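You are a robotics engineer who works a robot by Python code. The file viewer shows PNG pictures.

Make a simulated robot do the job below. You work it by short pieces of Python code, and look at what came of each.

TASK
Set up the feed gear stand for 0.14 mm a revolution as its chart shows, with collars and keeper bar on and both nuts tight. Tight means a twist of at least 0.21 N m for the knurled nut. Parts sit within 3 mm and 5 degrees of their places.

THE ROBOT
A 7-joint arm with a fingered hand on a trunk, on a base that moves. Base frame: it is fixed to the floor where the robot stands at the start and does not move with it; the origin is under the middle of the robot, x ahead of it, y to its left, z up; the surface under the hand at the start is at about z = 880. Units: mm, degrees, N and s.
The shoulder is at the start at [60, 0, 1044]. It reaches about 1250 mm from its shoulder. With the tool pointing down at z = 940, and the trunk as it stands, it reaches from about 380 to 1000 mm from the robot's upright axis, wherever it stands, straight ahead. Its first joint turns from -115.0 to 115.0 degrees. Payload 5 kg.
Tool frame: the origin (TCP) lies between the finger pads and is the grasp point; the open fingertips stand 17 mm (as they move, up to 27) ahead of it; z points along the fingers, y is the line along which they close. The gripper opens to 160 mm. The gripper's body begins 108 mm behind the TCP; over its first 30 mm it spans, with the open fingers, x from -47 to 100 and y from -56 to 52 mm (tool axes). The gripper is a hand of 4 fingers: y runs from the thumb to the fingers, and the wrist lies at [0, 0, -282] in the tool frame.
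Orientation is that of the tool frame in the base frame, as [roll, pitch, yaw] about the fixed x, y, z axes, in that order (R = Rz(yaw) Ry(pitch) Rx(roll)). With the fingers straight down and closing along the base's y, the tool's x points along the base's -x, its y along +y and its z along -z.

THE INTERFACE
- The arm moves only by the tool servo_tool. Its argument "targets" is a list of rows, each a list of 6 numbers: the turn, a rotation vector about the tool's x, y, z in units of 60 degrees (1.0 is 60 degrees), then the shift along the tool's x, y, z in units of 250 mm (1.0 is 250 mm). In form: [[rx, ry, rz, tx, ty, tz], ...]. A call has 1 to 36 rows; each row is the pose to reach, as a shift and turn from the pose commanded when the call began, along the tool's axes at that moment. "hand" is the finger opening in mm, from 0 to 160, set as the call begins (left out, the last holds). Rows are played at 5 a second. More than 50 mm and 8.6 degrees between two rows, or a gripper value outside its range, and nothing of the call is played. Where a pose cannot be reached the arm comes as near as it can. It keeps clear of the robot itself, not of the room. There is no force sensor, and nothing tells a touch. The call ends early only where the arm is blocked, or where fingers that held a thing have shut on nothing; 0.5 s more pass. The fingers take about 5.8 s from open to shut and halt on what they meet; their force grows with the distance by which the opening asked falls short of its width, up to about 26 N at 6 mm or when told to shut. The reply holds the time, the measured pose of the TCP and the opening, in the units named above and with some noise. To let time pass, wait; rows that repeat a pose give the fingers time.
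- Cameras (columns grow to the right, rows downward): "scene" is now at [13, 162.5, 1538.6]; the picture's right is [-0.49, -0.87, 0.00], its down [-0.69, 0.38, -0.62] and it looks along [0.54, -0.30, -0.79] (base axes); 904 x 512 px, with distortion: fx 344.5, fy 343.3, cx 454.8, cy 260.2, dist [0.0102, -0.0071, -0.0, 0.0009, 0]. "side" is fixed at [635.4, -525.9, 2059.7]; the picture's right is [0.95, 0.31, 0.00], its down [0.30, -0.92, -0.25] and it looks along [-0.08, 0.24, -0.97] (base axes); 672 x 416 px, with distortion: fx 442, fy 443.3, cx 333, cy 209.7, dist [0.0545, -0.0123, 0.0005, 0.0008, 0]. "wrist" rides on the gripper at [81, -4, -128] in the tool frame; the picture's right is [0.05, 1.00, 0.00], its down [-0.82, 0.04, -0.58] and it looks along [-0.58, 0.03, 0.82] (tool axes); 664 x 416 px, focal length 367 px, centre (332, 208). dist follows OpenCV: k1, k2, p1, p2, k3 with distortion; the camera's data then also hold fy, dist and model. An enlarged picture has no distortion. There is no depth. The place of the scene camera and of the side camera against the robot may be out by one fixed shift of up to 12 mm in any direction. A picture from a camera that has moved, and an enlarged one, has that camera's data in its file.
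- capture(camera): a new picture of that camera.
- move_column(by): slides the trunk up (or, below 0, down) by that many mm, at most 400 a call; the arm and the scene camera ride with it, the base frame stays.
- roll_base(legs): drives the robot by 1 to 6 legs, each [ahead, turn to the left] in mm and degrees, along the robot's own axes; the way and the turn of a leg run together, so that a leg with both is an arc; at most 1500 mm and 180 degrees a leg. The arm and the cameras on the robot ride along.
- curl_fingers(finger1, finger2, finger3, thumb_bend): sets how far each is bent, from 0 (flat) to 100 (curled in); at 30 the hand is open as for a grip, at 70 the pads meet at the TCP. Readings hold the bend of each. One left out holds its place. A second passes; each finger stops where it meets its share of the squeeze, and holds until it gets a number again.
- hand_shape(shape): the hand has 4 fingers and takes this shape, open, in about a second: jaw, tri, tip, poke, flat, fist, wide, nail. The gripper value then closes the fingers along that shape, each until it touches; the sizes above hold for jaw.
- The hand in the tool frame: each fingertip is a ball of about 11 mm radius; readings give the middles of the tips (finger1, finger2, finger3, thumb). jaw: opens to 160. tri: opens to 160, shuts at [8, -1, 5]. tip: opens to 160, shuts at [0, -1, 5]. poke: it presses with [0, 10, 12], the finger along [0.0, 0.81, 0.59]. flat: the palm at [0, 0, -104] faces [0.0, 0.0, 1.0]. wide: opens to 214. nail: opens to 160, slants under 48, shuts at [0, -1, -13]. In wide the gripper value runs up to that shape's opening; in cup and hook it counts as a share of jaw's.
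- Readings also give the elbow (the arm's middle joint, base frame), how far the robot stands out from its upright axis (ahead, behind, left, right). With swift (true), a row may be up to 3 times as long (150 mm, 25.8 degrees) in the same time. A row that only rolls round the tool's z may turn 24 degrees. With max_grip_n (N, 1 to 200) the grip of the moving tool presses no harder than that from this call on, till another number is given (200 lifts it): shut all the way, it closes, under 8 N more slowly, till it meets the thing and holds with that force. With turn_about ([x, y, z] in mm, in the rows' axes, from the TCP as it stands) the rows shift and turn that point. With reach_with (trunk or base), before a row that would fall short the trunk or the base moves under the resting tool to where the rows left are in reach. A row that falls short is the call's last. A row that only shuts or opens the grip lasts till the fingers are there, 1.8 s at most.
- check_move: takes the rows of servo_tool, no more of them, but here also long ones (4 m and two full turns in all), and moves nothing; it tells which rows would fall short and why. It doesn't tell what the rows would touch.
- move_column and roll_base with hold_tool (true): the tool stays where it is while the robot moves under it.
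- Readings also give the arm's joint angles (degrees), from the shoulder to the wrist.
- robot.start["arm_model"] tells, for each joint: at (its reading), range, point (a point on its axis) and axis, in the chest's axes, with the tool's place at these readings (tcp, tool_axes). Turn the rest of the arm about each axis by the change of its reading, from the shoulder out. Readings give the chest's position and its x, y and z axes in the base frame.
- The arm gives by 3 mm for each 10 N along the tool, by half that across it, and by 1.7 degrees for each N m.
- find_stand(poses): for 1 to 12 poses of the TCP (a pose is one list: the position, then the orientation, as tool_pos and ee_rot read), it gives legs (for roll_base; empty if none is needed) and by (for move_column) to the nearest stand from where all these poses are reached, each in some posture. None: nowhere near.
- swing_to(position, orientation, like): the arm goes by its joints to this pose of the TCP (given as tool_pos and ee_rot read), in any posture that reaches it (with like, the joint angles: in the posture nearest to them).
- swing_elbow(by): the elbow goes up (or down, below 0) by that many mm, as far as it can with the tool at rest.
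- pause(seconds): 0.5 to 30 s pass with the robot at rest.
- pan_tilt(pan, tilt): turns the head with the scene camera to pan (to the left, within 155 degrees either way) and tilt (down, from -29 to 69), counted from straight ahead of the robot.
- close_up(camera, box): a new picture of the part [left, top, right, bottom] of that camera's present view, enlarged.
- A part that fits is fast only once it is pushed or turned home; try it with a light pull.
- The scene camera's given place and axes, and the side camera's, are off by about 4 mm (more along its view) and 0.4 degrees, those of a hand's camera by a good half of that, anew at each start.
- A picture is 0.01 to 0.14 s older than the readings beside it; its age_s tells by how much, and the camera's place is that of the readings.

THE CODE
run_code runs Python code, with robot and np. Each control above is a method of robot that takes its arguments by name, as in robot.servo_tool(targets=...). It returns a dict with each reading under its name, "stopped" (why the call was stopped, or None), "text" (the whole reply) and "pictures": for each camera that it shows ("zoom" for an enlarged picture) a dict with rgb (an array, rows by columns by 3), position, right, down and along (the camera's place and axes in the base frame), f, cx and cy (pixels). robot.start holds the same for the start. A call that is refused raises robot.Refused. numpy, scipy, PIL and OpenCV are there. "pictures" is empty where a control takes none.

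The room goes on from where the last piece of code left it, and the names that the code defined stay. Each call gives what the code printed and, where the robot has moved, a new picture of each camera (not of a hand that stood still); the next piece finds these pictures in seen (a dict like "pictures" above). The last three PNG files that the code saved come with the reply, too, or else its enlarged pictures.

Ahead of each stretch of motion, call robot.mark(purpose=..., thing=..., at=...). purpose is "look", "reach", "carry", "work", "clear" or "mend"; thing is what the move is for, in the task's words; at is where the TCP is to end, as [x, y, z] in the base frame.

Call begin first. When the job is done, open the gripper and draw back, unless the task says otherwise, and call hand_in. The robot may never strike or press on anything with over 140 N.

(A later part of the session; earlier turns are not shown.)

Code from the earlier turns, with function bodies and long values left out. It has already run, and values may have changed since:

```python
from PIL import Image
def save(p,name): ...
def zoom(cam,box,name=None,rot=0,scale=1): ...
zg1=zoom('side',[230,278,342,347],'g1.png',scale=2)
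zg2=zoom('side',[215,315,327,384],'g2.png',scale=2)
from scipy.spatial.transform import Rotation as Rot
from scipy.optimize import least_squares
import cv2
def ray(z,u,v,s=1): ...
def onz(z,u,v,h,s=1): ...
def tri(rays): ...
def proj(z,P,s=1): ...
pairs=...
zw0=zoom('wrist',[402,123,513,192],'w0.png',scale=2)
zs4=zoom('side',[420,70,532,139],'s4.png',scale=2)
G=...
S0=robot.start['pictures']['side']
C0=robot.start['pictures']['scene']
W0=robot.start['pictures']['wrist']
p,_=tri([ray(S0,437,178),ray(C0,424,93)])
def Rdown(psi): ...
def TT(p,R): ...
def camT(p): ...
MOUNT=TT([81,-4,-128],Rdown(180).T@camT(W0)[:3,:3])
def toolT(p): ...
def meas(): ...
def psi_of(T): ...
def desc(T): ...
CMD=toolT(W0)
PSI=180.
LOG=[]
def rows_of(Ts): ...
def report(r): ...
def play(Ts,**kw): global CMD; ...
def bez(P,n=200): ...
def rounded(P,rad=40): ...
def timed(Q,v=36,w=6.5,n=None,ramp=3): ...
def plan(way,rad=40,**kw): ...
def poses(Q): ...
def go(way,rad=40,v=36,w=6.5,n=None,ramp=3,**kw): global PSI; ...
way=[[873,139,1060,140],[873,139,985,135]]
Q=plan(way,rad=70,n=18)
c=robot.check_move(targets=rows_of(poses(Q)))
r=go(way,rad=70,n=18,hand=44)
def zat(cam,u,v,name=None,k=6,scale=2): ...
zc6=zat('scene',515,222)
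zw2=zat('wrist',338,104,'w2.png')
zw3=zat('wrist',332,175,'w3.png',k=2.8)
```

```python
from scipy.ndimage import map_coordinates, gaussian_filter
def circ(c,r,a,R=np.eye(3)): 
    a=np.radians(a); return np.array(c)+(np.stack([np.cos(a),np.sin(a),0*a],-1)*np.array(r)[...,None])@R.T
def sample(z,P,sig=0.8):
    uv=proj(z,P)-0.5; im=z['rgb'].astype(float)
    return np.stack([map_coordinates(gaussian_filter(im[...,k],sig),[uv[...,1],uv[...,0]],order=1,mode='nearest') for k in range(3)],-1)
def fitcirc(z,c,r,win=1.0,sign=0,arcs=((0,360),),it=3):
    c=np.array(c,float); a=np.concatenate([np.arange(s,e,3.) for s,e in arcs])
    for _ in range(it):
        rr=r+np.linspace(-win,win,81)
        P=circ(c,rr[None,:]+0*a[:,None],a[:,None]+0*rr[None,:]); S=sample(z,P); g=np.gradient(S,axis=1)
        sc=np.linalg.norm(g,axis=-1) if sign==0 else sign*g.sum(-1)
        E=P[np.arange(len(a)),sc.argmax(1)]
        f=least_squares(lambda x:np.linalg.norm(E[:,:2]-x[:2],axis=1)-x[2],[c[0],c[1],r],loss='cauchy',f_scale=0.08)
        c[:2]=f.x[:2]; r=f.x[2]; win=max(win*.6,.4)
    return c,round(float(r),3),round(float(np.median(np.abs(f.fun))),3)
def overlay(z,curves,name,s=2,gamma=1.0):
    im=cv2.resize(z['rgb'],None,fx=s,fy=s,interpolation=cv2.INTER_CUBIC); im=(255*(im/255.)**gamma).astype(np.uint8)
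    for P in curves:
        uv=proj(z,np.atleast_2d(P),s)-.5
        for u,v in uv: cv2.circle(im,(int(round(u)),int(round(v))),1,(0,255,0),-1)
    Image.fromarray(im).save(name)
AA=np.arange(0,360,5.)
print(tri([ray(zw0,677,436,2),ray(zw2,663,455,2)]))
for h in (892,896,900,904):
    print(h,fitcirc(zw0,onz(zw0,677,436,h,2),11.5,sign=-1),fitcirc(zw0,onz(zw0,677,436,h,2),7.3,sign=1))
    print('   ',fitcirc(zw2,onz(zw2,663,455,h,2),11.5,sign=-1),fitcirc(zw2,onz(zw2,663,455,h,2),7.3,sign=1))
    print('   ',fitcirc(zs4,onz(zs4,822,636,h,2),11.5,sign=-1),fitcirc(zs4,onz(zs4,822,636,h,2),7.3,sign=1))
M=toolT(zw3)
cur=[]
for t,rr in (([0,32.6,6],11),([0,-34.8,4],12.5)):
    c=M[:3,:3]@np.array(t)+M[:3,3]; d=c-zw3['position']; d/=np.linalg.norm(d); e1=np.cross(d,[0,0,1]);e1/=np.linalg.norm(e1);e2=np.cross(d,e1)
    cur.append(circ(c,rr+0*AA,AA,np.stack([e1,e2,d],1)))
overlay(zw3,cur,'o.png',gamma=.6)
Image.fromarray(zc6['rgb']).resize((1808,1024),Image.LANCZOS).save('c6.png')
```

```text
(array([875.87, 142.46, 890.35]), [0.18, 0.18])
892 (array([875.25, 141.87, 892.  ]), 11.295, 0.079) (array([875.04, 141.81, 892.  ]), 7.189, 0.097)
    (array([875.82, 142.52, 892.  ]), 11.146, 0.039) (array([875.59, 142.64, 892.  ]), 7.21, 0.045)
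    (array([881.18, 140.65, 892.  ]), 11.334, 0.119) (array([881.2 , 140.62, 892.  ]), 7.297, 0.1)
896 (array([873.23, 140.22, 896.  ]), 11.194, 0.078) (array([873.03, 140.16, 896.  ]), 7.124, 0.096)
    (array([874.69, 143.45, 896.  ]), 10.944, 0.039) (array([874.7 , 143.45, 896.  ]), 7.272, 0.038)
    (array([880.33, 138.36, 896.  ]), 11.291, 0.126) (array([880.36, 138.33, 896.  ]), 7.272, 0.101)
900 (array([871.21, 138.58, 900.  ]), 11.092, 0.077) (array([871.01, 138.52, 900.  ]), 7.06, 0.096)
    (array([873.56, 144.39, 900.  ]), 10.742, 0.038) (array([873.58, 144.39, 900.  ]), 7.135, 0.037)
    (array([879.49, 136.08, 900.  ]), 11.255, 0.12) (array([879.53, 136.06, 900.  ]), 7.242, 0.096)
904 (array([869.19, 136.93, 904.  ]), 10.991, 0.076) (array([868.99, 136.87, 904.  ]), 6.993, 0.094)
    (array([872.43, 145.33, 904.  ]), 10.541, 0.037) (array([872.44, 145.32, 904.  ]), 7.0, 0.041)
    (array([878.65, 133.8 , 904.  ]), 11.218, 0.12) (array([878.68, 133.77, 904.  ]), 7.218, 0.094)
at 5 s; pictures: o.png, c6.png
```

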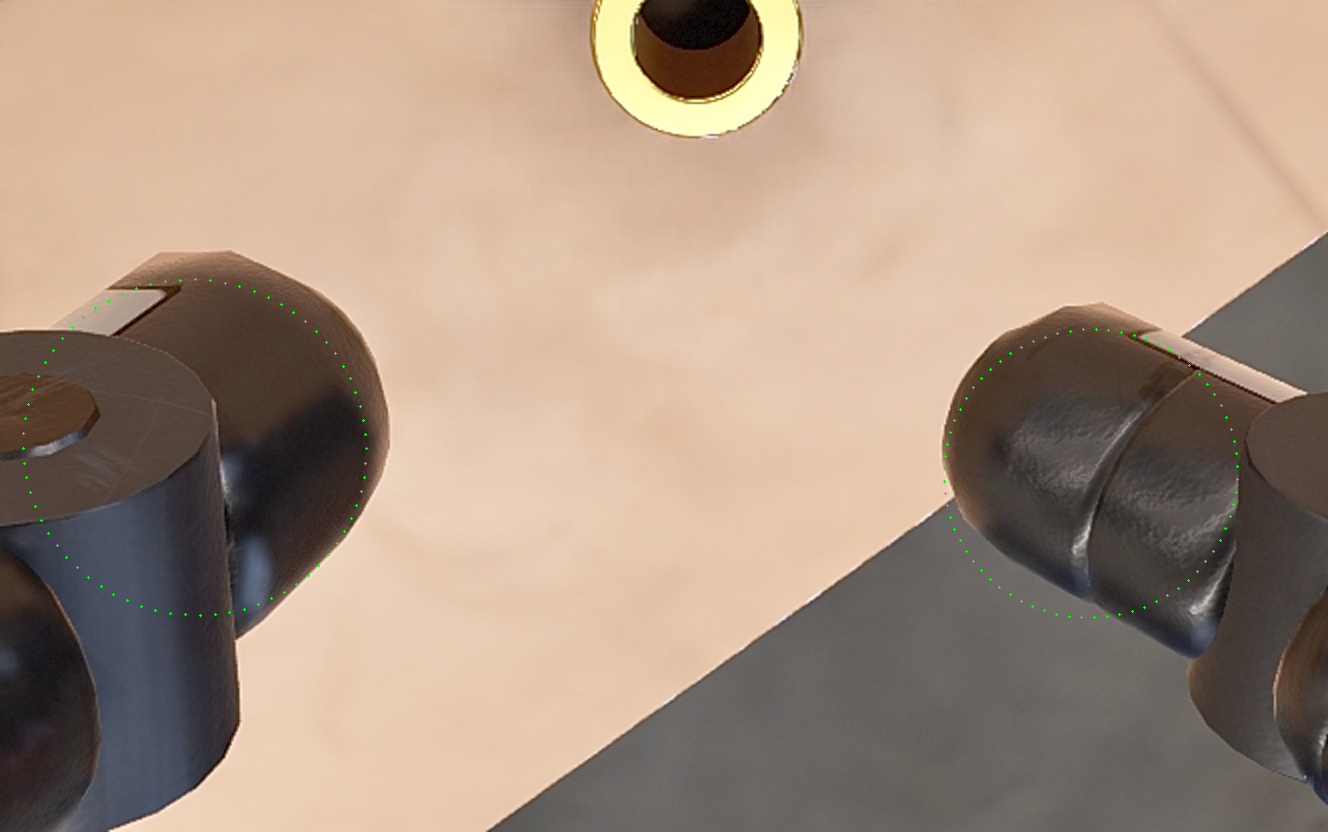

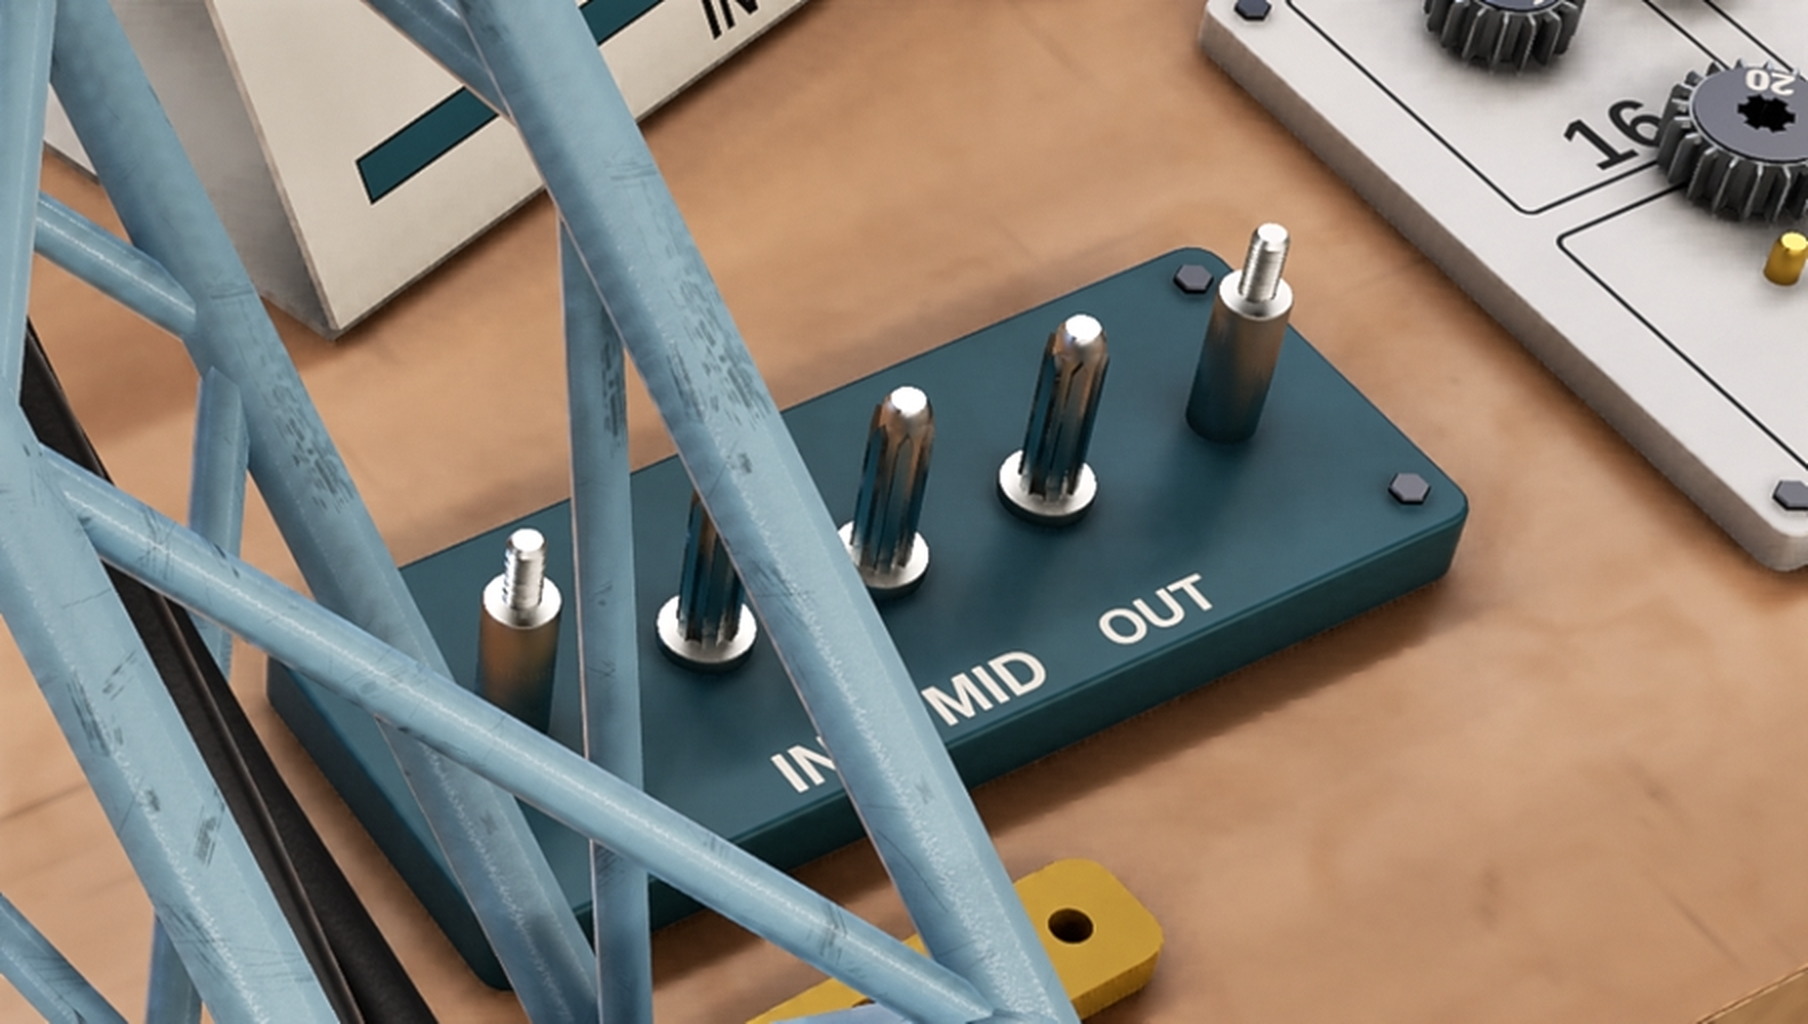

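```python
def ballpts(z,t,rr,arc):
    M=toolT(z); c=M[:3,:3]@np.array(t)+M[:3,3]; d=c-z['position']; d/=np.linalg.norm(d)
    e1=z['right']-d*(d@z['right']); e1/=np.linalg.norm(e1); e2=np.cross(d,e1)
    a=np.arange(arc[0],arc[1],3.); r=rr+np.linspace(-3,3.5,131)
    P=circ(c,r[None,:]+0*a[:,None],a[:,None]+0*r[None,:],np.stack([e1,e2,d],1)); g=np.gradient(sample(z,P,0.5).sum(-1),axis=1)
    E=P[np.arange(len(a)),g.argmax(1)]
    D=(E-z['position'])@M[:3,:3]; return D/np.linalg.norm(D,axis=1)[:,None],E
B=[(W0,[0,-93,4],13,(-60,20),0),(W0,[0,91,6],11,(170,250),1),(zw3,[0,-34.85,4],13,(-60,30),0),(zw3,[0,32.85,6],11,(165,240),1)]
BP=[ballpts(*b[:4]) for b in B]
def res(x):
    o=np.array([81,-4,-128])+x[:3]; out=[]
    for b,(D,E) in zip(B,BP): out.append((np.linalg.norm(np.cross(np.array(b[1])-o,D),axis=1)-b[2]-x[3+b[4]])/.3/np.sqrt(len(D))*2)
    return np.r_[np.concatenate(out),x[:3]/2.5,x[3:]/.5]
f=least_squares(res,np.zeros(5)); print(f.x,np.sqrt(np.diag(np.linalg.inv(f.jac.T@f.jac))),f.cost)
for b,(D,E) in zip(B,BP):
    g=least_squares(lambda x:np.linalg.norm(np.cross(np.array(b[1])+[x[0],x[1],0]-np.array([81,-4,-128]),D),axis=1)-x[2],[0,0,b[2]]); print(g.x,np.abs(g.fun).max())
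overlay(W0,[BP[0][1],BP[1][1]],'o.png',gamma=.7)
print(fitcirc(zw2,[875.8,142.5,892],11.55,win=.3,arcs=((-100,10),)))
for h in (874,876,878): print(fitcirc(zw2,[875.8,142.5,h],11.5,win=.8,sign=1,arcs=((70,200),)))
```

```text
[ 1.91 -0.68 -6.65 -0.16  0.18] [0.27 0.3  0.46 0.27 0.29] 13.046133433666215
[ 0.74  2.59 14.22] 0.25876274169695535
[ 2.79 -4.94  9.83] 0.25911223703049124
[ 2.26  2.49 11.79] 0.2044220004581696
[ 0.99  2.1  13.6 ] 1.5688435907424374
(array([875.67, 142.56, 892.  ]), 11.27, 0.022)
(array([877.18, 141.34, 874.  ]), 13.238, 0.135)
(array([876.35, 141.8 , 876.  ]), 12.881, 0.121)
(array([875.88, 142.19, 878.  ]), 12.854, 0.106)
at 5 s; pictures: o.png
```

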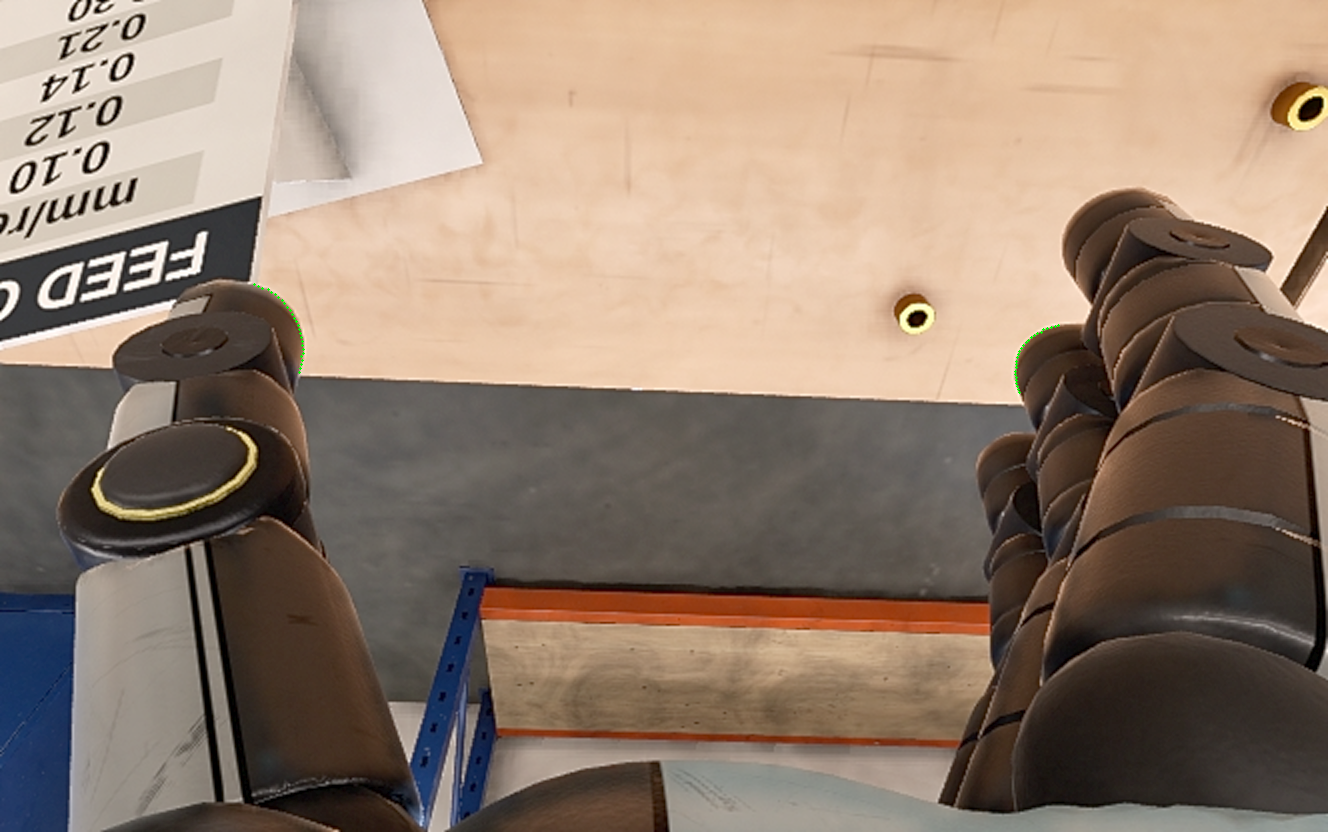

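```python
r=go([[873.0,143.0,930,135],[873.0,143.0,899.2,135]],rad=20,v=20,hand=31)
zw4=zat('wrist',332,185,'w4.png',k=4)
zc8=zat('scene',316,175,'c8.png')
```

```text
t 6.6 stopped None gap 30.4 tips [[30.3, 125.5, -15.5], [0.0, 26.5, 5.8], [-30.2, 125.3, -15.5], [0.1, -28.0, 4.2]] bend [2.0, 62.0, 1.0, 62.0]
 read [874.9, 142.3, 898.1] [-179.8, 0.2, 135.2] q [-6.6, 47.3, 6.1, 69.8, -5.3, 63.1, -31.9] chest [-0.8, 0.6, 1045.0]
 cmd  p=[873.  143.  899.2] psi=135.00 zaxis_deg=[0. 0.]
 meas p=[874.35 142.25 899.54] psi=135.13 zaxis_deg=[ 0.19 -0.15]  d [ 1.35 -0.75  0.34]
at 7 s; pictures: scene, wrist, side, w4.png, c8.png
```

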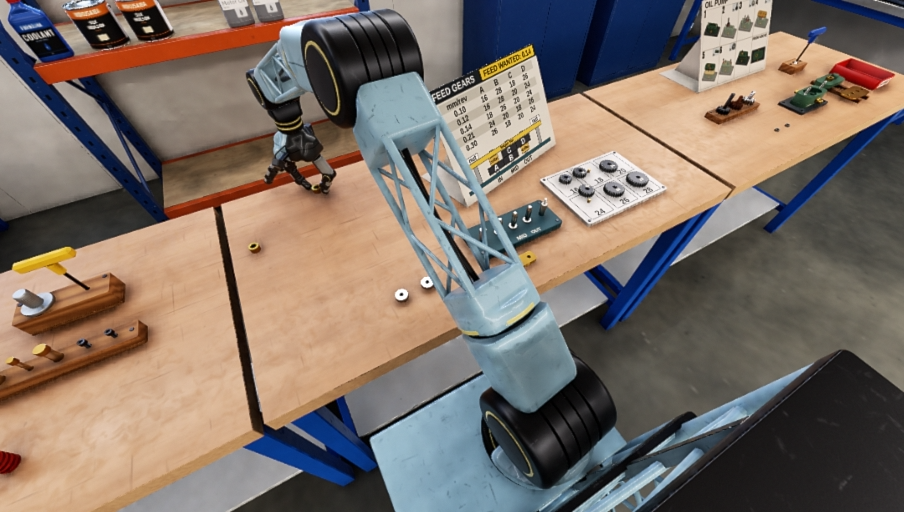

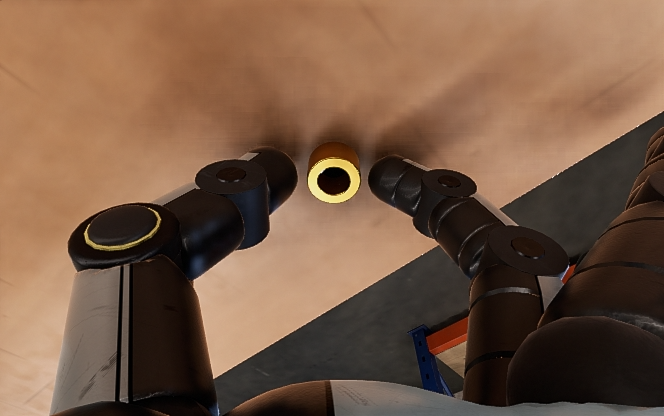

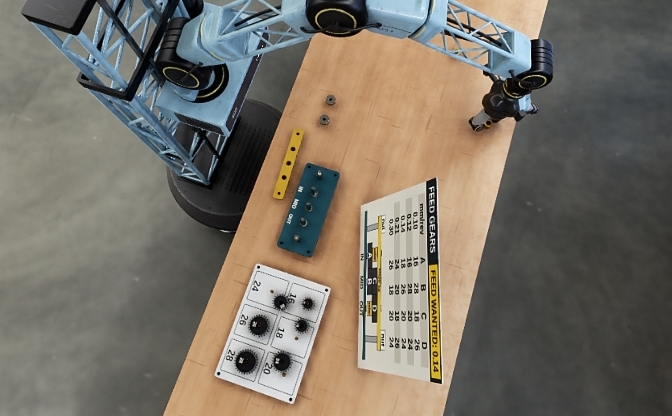

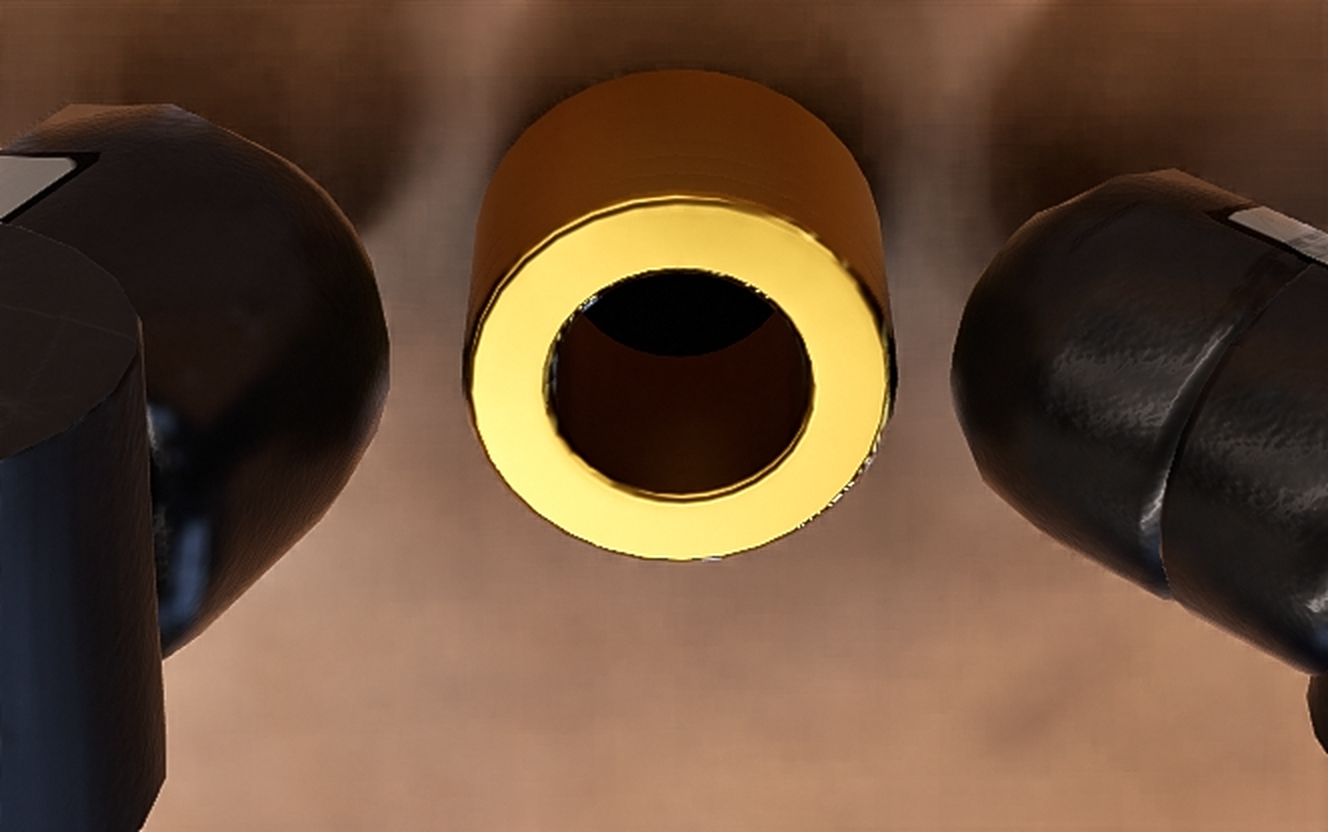

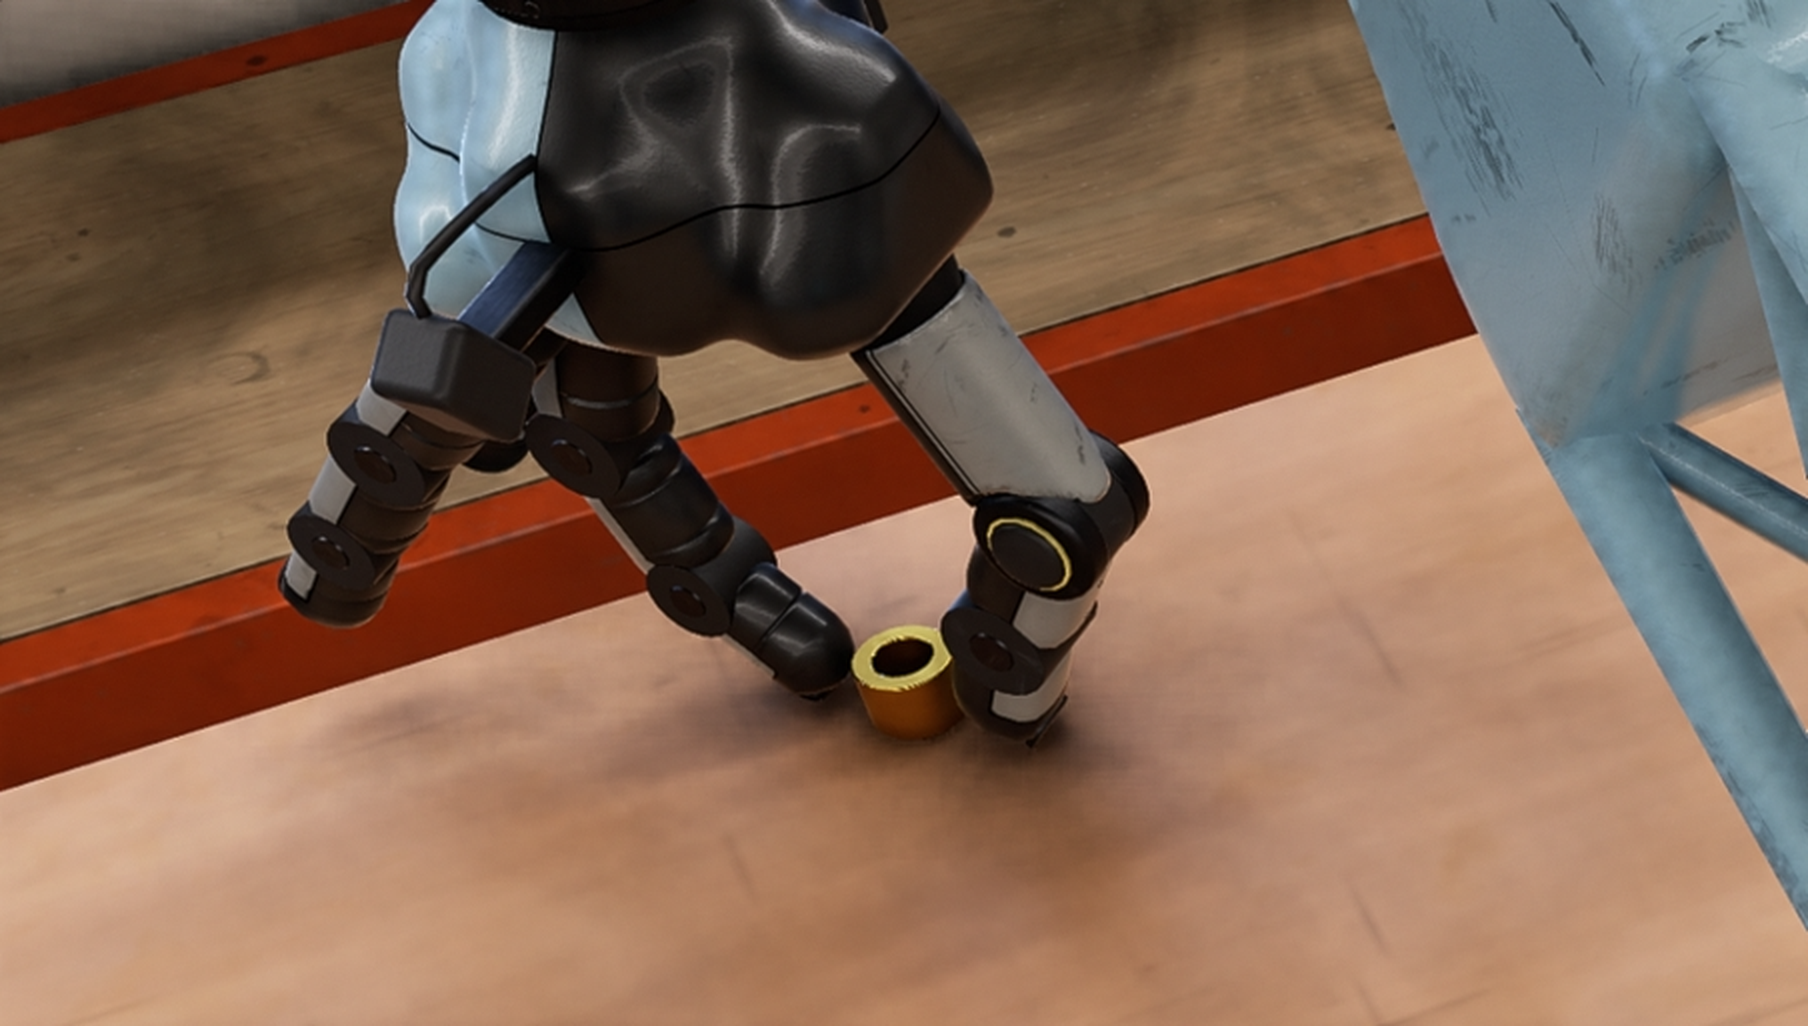

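```python
DM=np.array([1.9,-0.7,-6.0])
def withpose(z,T,dm=None):
    Mn=MOUNT.copy(); Mn[:3,3]+=DM if dm is None else dm
    C=T@Mn; q=dict(z); q.update(position=C[:3,3],right=C[:3,0],down=C[:3,1],along=C[:3,2]); return q
T0=TT([731.8,-37.3,1209],Rdown(180));T1=LOG[1]['cmd'];T2=LOG[2]['cmd']
for h in (894,896,898):
    for z,T,uv in ((zw0,T0,(677,436)),(zw2,T1,(663,455)),(zw4,T2,(681,382))):
        q=withpose(z,T); print(h,fitcirc(q,onz(q,*uv,h,2),11.2,sign=-1),fitcirc(q,onz(q,*uv,h,2),7.3,win=.6,sign=1))
B2=B+[(zw4,[0,-28.3,4],13,(-60,30),0),(zw4,[0,26.3,6],11,(165,240),1)]
B=B2;BP=[ballpts(*b[:4]) for b in B]
f=least_squares(res,np.zeros(5),loss='soft_l1'); print(f.x,f.cost)
q=withpose(zw4,T2); c,rr,_=fitcirc(q,onz(q,681,382,896,2),11.2,sign=-1)
overlay(q,[circ(c,rr+0*AA,AA),circ(c-[0,0,16],11.6+0*AA,AA),circ(c-[0,0,16],7+0*AA,AA)],'o.png',gamma=.6)
```

```text
894 (array([875.35, 142.82, 894.  ]), 11.397, 0.083) (array([875.13, 142.78, 894.  ]), 7.246, 0.093)
894 (array([874.1 , 142.17, 894.  ]), 11.382, 0.039) (array([874.12, 142.17, 894.  ]), 7.56, 0.035)
894 (array([873.98, 142.56, 894.  ]), 11.385, 0.038) (array([873.95, 142.55, 894.  ]), 7.536, 0.036)
896 (array([874.34, 141.99, 896.  ]), 11.354, 0.081) (array([874.12, 141.95, 896.  ]), 7.215, 0.093)
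896 (array([873.54, 142.64, 896.  ]), 11.282, 0.033) (array([873.56, 142.63, 896.  ]), 7.493, 0.033)
896 (array([873.08, 143.36, 896.  ]), 11.222, 0.038) (array([873.04, 143.35, 896.  ]), 7.425, 0.033)
898 (array([873.33, 141.18, 898.  ]), 11.299, 0.08) (array([873.11, 141.13, 898.  ]), 7.182, 0.092)
898 (array([872.98, 143.1 , 898.  ]), 11.179, 0.033) (array([873.  , 143.09, 898.  ]), 7.426, 0.038)
898 (array([872.17, 144.16, 898.  ]), 11.058, 0.038) (array([872.14, 144.15, 898.  ]), 7.318, 0.034)
[ 2.08 -0.69 -7.15 -0.34 -0.04] 29.543292186557288
at 7 s; pictures: o.png
```

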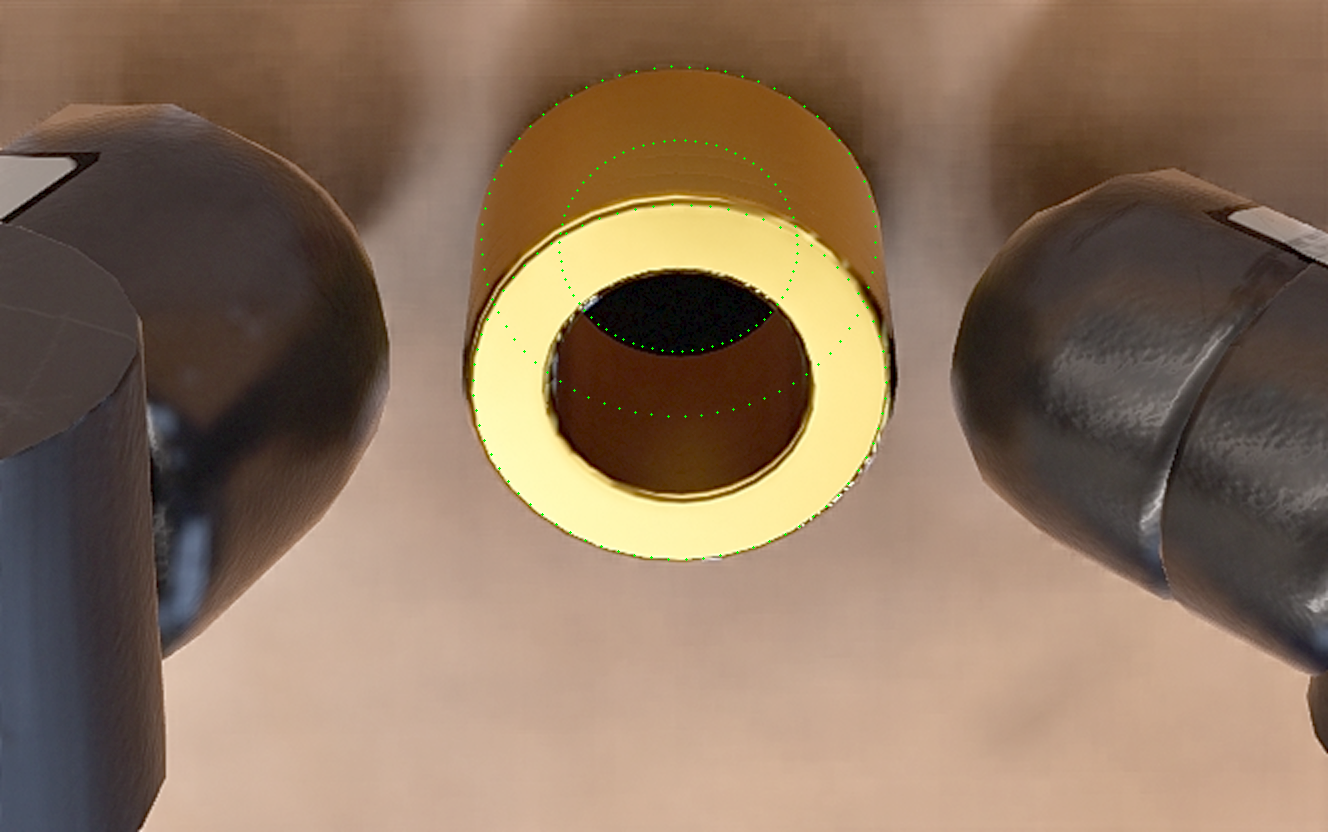

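```python
def step(p,psi=None,n=1,**kw):
    global PSI
    psi=PSI if psi is None else psi
    a=np.r_[CMD[:3,3],PSI]; b=np.r_[p,psi]
    r=play(poses([a+(b-a)*(i+1)/n for i in range(n)]),**kw); PSI=float(psi); return r
def grip(hand,n=1,**kw): return play([CMD.copy()]*n,hand=hand,**kw)
step([874.0,142.5,895.8])
grip(0,max_grip_n=12)
zw5=zat('wrist',332,185,'w5.png',k=4)
zc9=zat('scene',316,175,'c9.png')
```

```text
t 7.1 stopped None gap 31.3 tips [[30.3, 125.5, -15.5], [0.0, 26.5, 5.8], [-30.2, 125.3, -15.5], [0.1, -28.0, 4.2]] bend [2.0, 62.0, 1.0, 62.0]
 read [875.3, 142.3, 897.6] [-179.8, 0.2, 135.2] q [-6.6, 47.5, 6.1, 69.6, -5.3, 63.1, -31.9] chest [-1.2, 0.6, 1045.1]
 cmd  p=[874.  142.5 895.8] psi=135.00 zaxis_deg=[0. 0.]
 meas p=[874.71 142.21 899.04] psi=135.12 zaxis_deg=[ 0.18 -0.16]  d [ 0.71 -0.29  3.24]
t 8.6 stopped None gap 20.9 tips [[29.8, 109.4, -4.4], [0.1, 19.2, 6.2], [-30.1, 110.9, -3.5], [-0.1, -22.8, 3.3]] bend [15.0, 66.0, 14.0, 64.0]
 read [874.9, 140.8, 898.5] [-179.8, 0.2, 135.0] q [-6.6, 47.6, 6.0, 69.4, -5.4, 63.4, -31.9] chest [-1.2, 0.5, 1045.0]
 cmd  p=[874.  142.5 895.8] psi=135.00 zaxis_deg=[0. 0.]
 meas p=[876.27 141.92 898.14] psi=135.00 zaxis_deg=[-0.06 -0.42]  d [ 2.27 -0.58  2.34]
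at 9 s; pictures: scene, wrist, side, w5.png, c9.png
```

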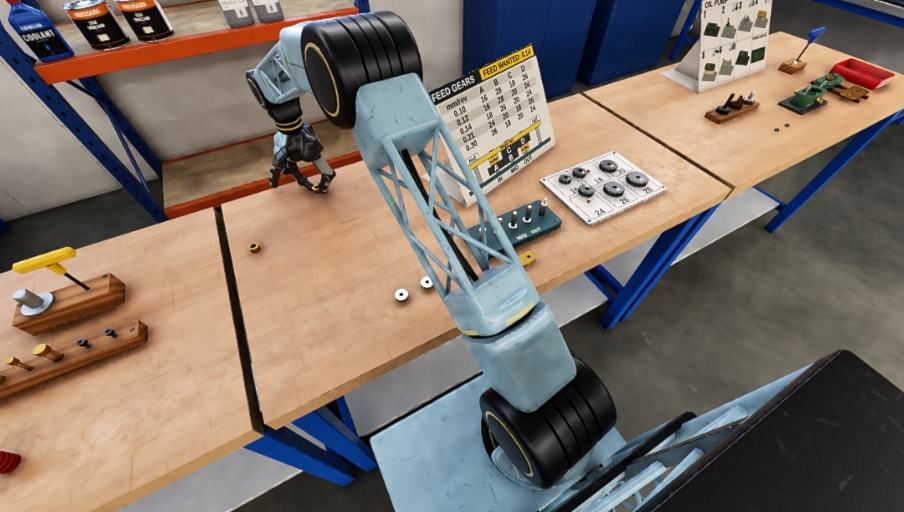

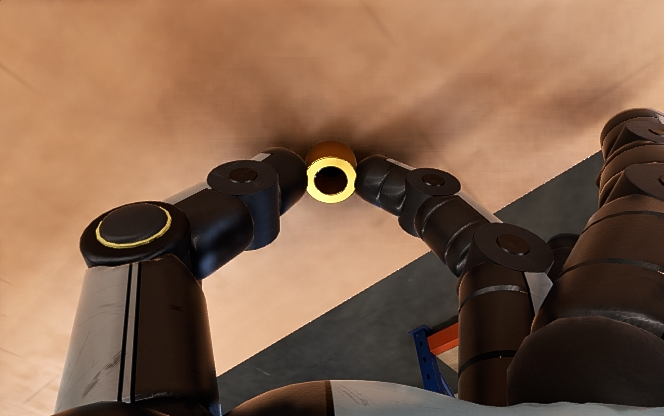

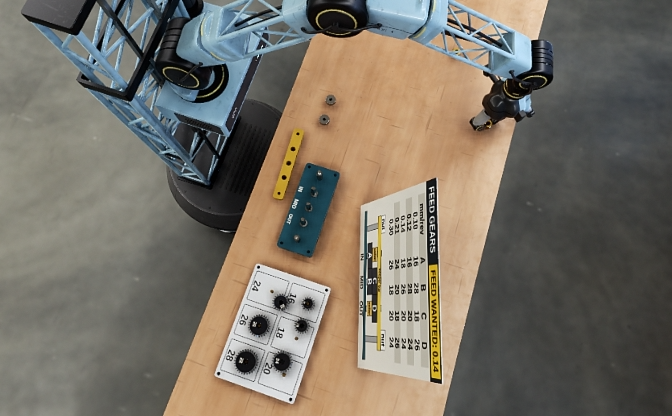

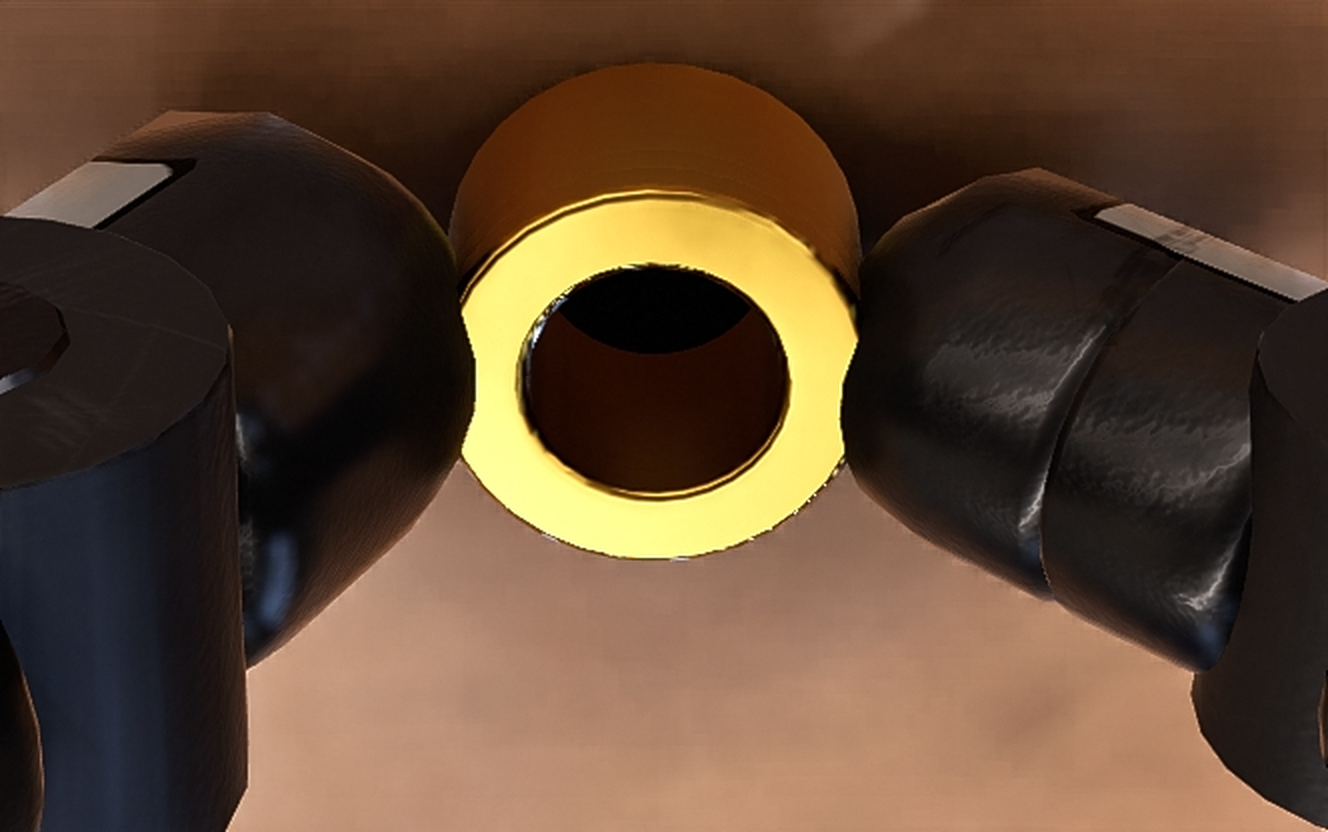

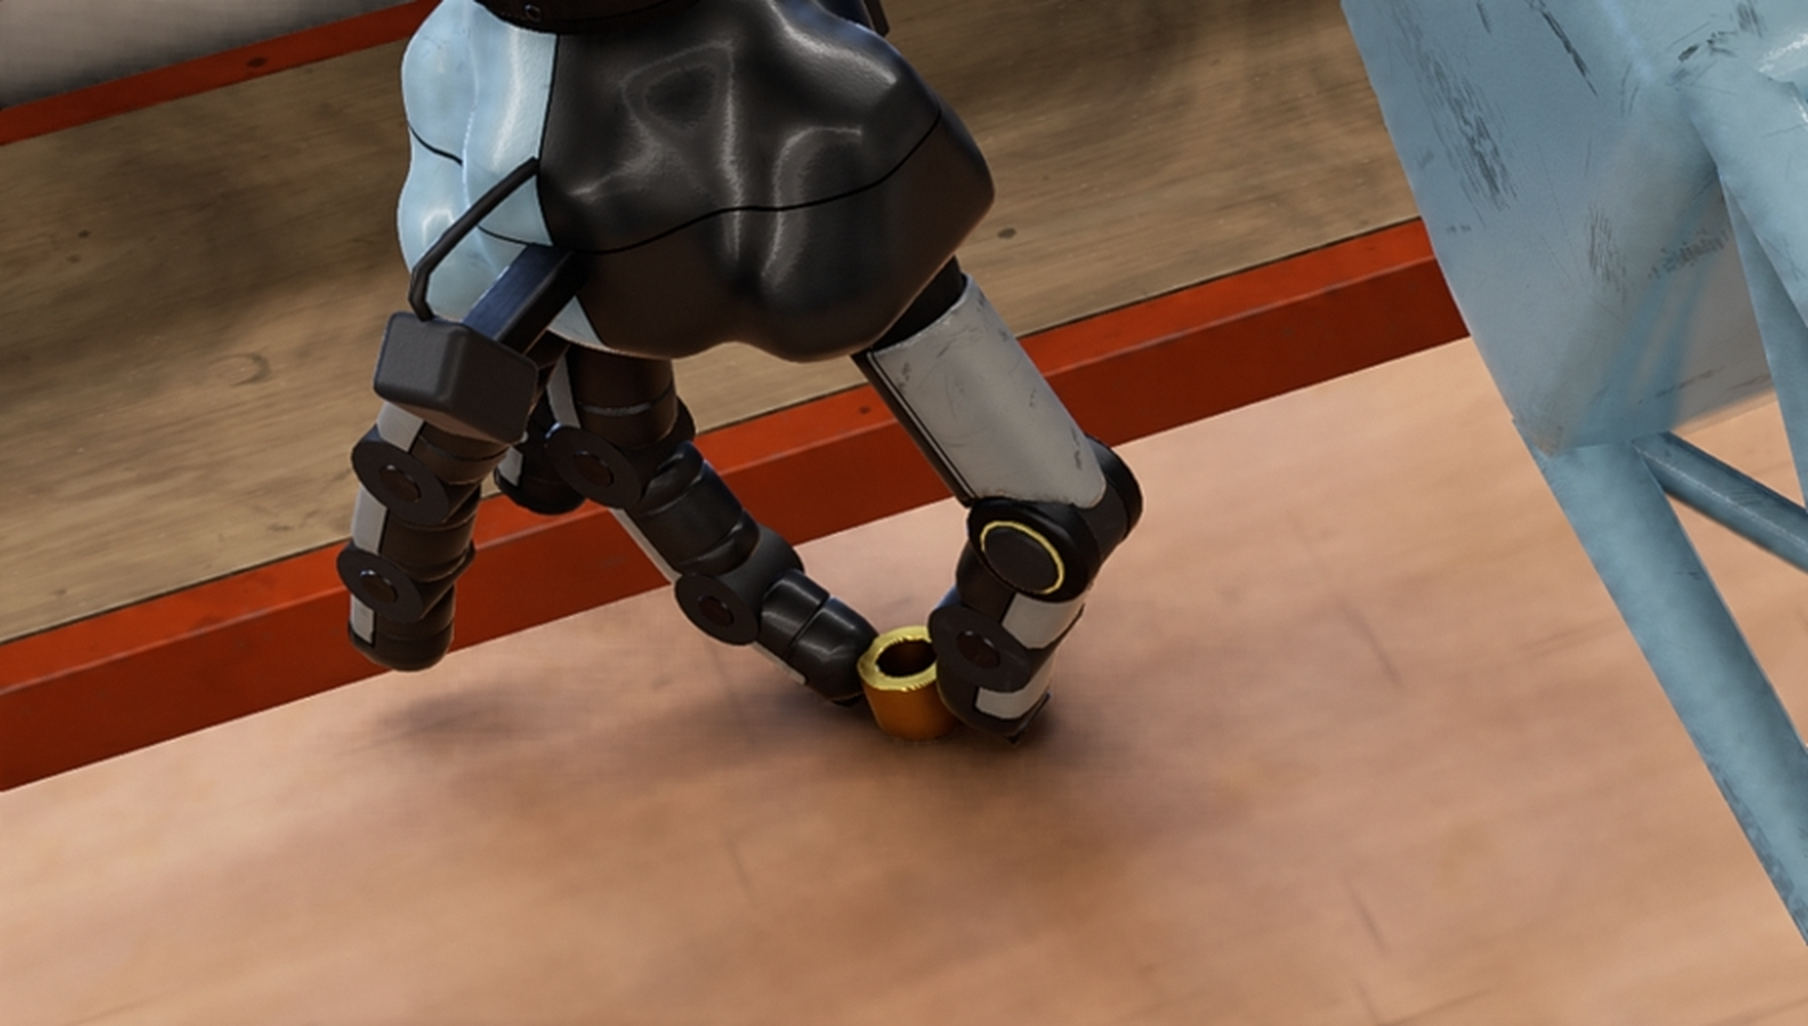

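```python
robot.mark(purpose='carry',thing='collar onto the OUT shaft',at=[475,-302,922])
go([[874.0,142.5,918,135]],v=7,ramp=2)
zw6=zat('wrist',332,185,'w6.png',k=4)
zc10=zat('scene',316,175,'c10.png')
TI=TT([0,0,0],Rdown(0))
for z in (zw4,zw5,zw6):
    q=withpose(z,TI); print(fitcirc(q,onz(q,665,380,-5,2),7.5,win=1.5,sign=1,it=4),fitcirc(q,onz(q,665,380,-5,2),11.4,win=1.5,sign=-1,it=4,arcs=((-60,60),(120,240))))
```

```text
t 9.9 stopped None gap 20.4 tips [[29.9, 95.5, 4.0], [0.1, 19.2, 6.2], [-30.0, 95.1, 4.4], [-0.1, -22.8, 3.3]] bend [27.0, 66.0, 26.0, 64.0]
 read [874.2, 140.5, 917.9] [180.0, 0.3, 135.1] q [-6.4, 46.5, 6.2, 69.0, -5.2, 64.7, -32.1] chest [-0.9, 0.6, 1045.0]
 cmd  p=[874.  142.5 918. ] psi=135.00 zaxis_deg=[0. 0.]
 meas p=[876.07 142.46 918.1 ] psi=135.19 zaxis_deg=[ 0.22 -0.18]  d [ 2.07 -0.04  0.1 ]
(array([-0.87, -0.35, -5.  ]), 7.524, 0.035) (array([-0.88, -0.41, -5.  ]), 11.369, 0.032)
(array([-0.75,  1.05, -5.  ]), 7.603, 0.057) (array([-0.77,  1.03, -5.  ]), 11.492, 0.05)
(array([-0.75,  0.8 , -5.  ]), 7.603, 0.049) (array([-0.78,  0.77, -5.  ]), 11.493, 0.058)
at 10 s; pictures: scene, wrist, side, w6.png, c10.png
```

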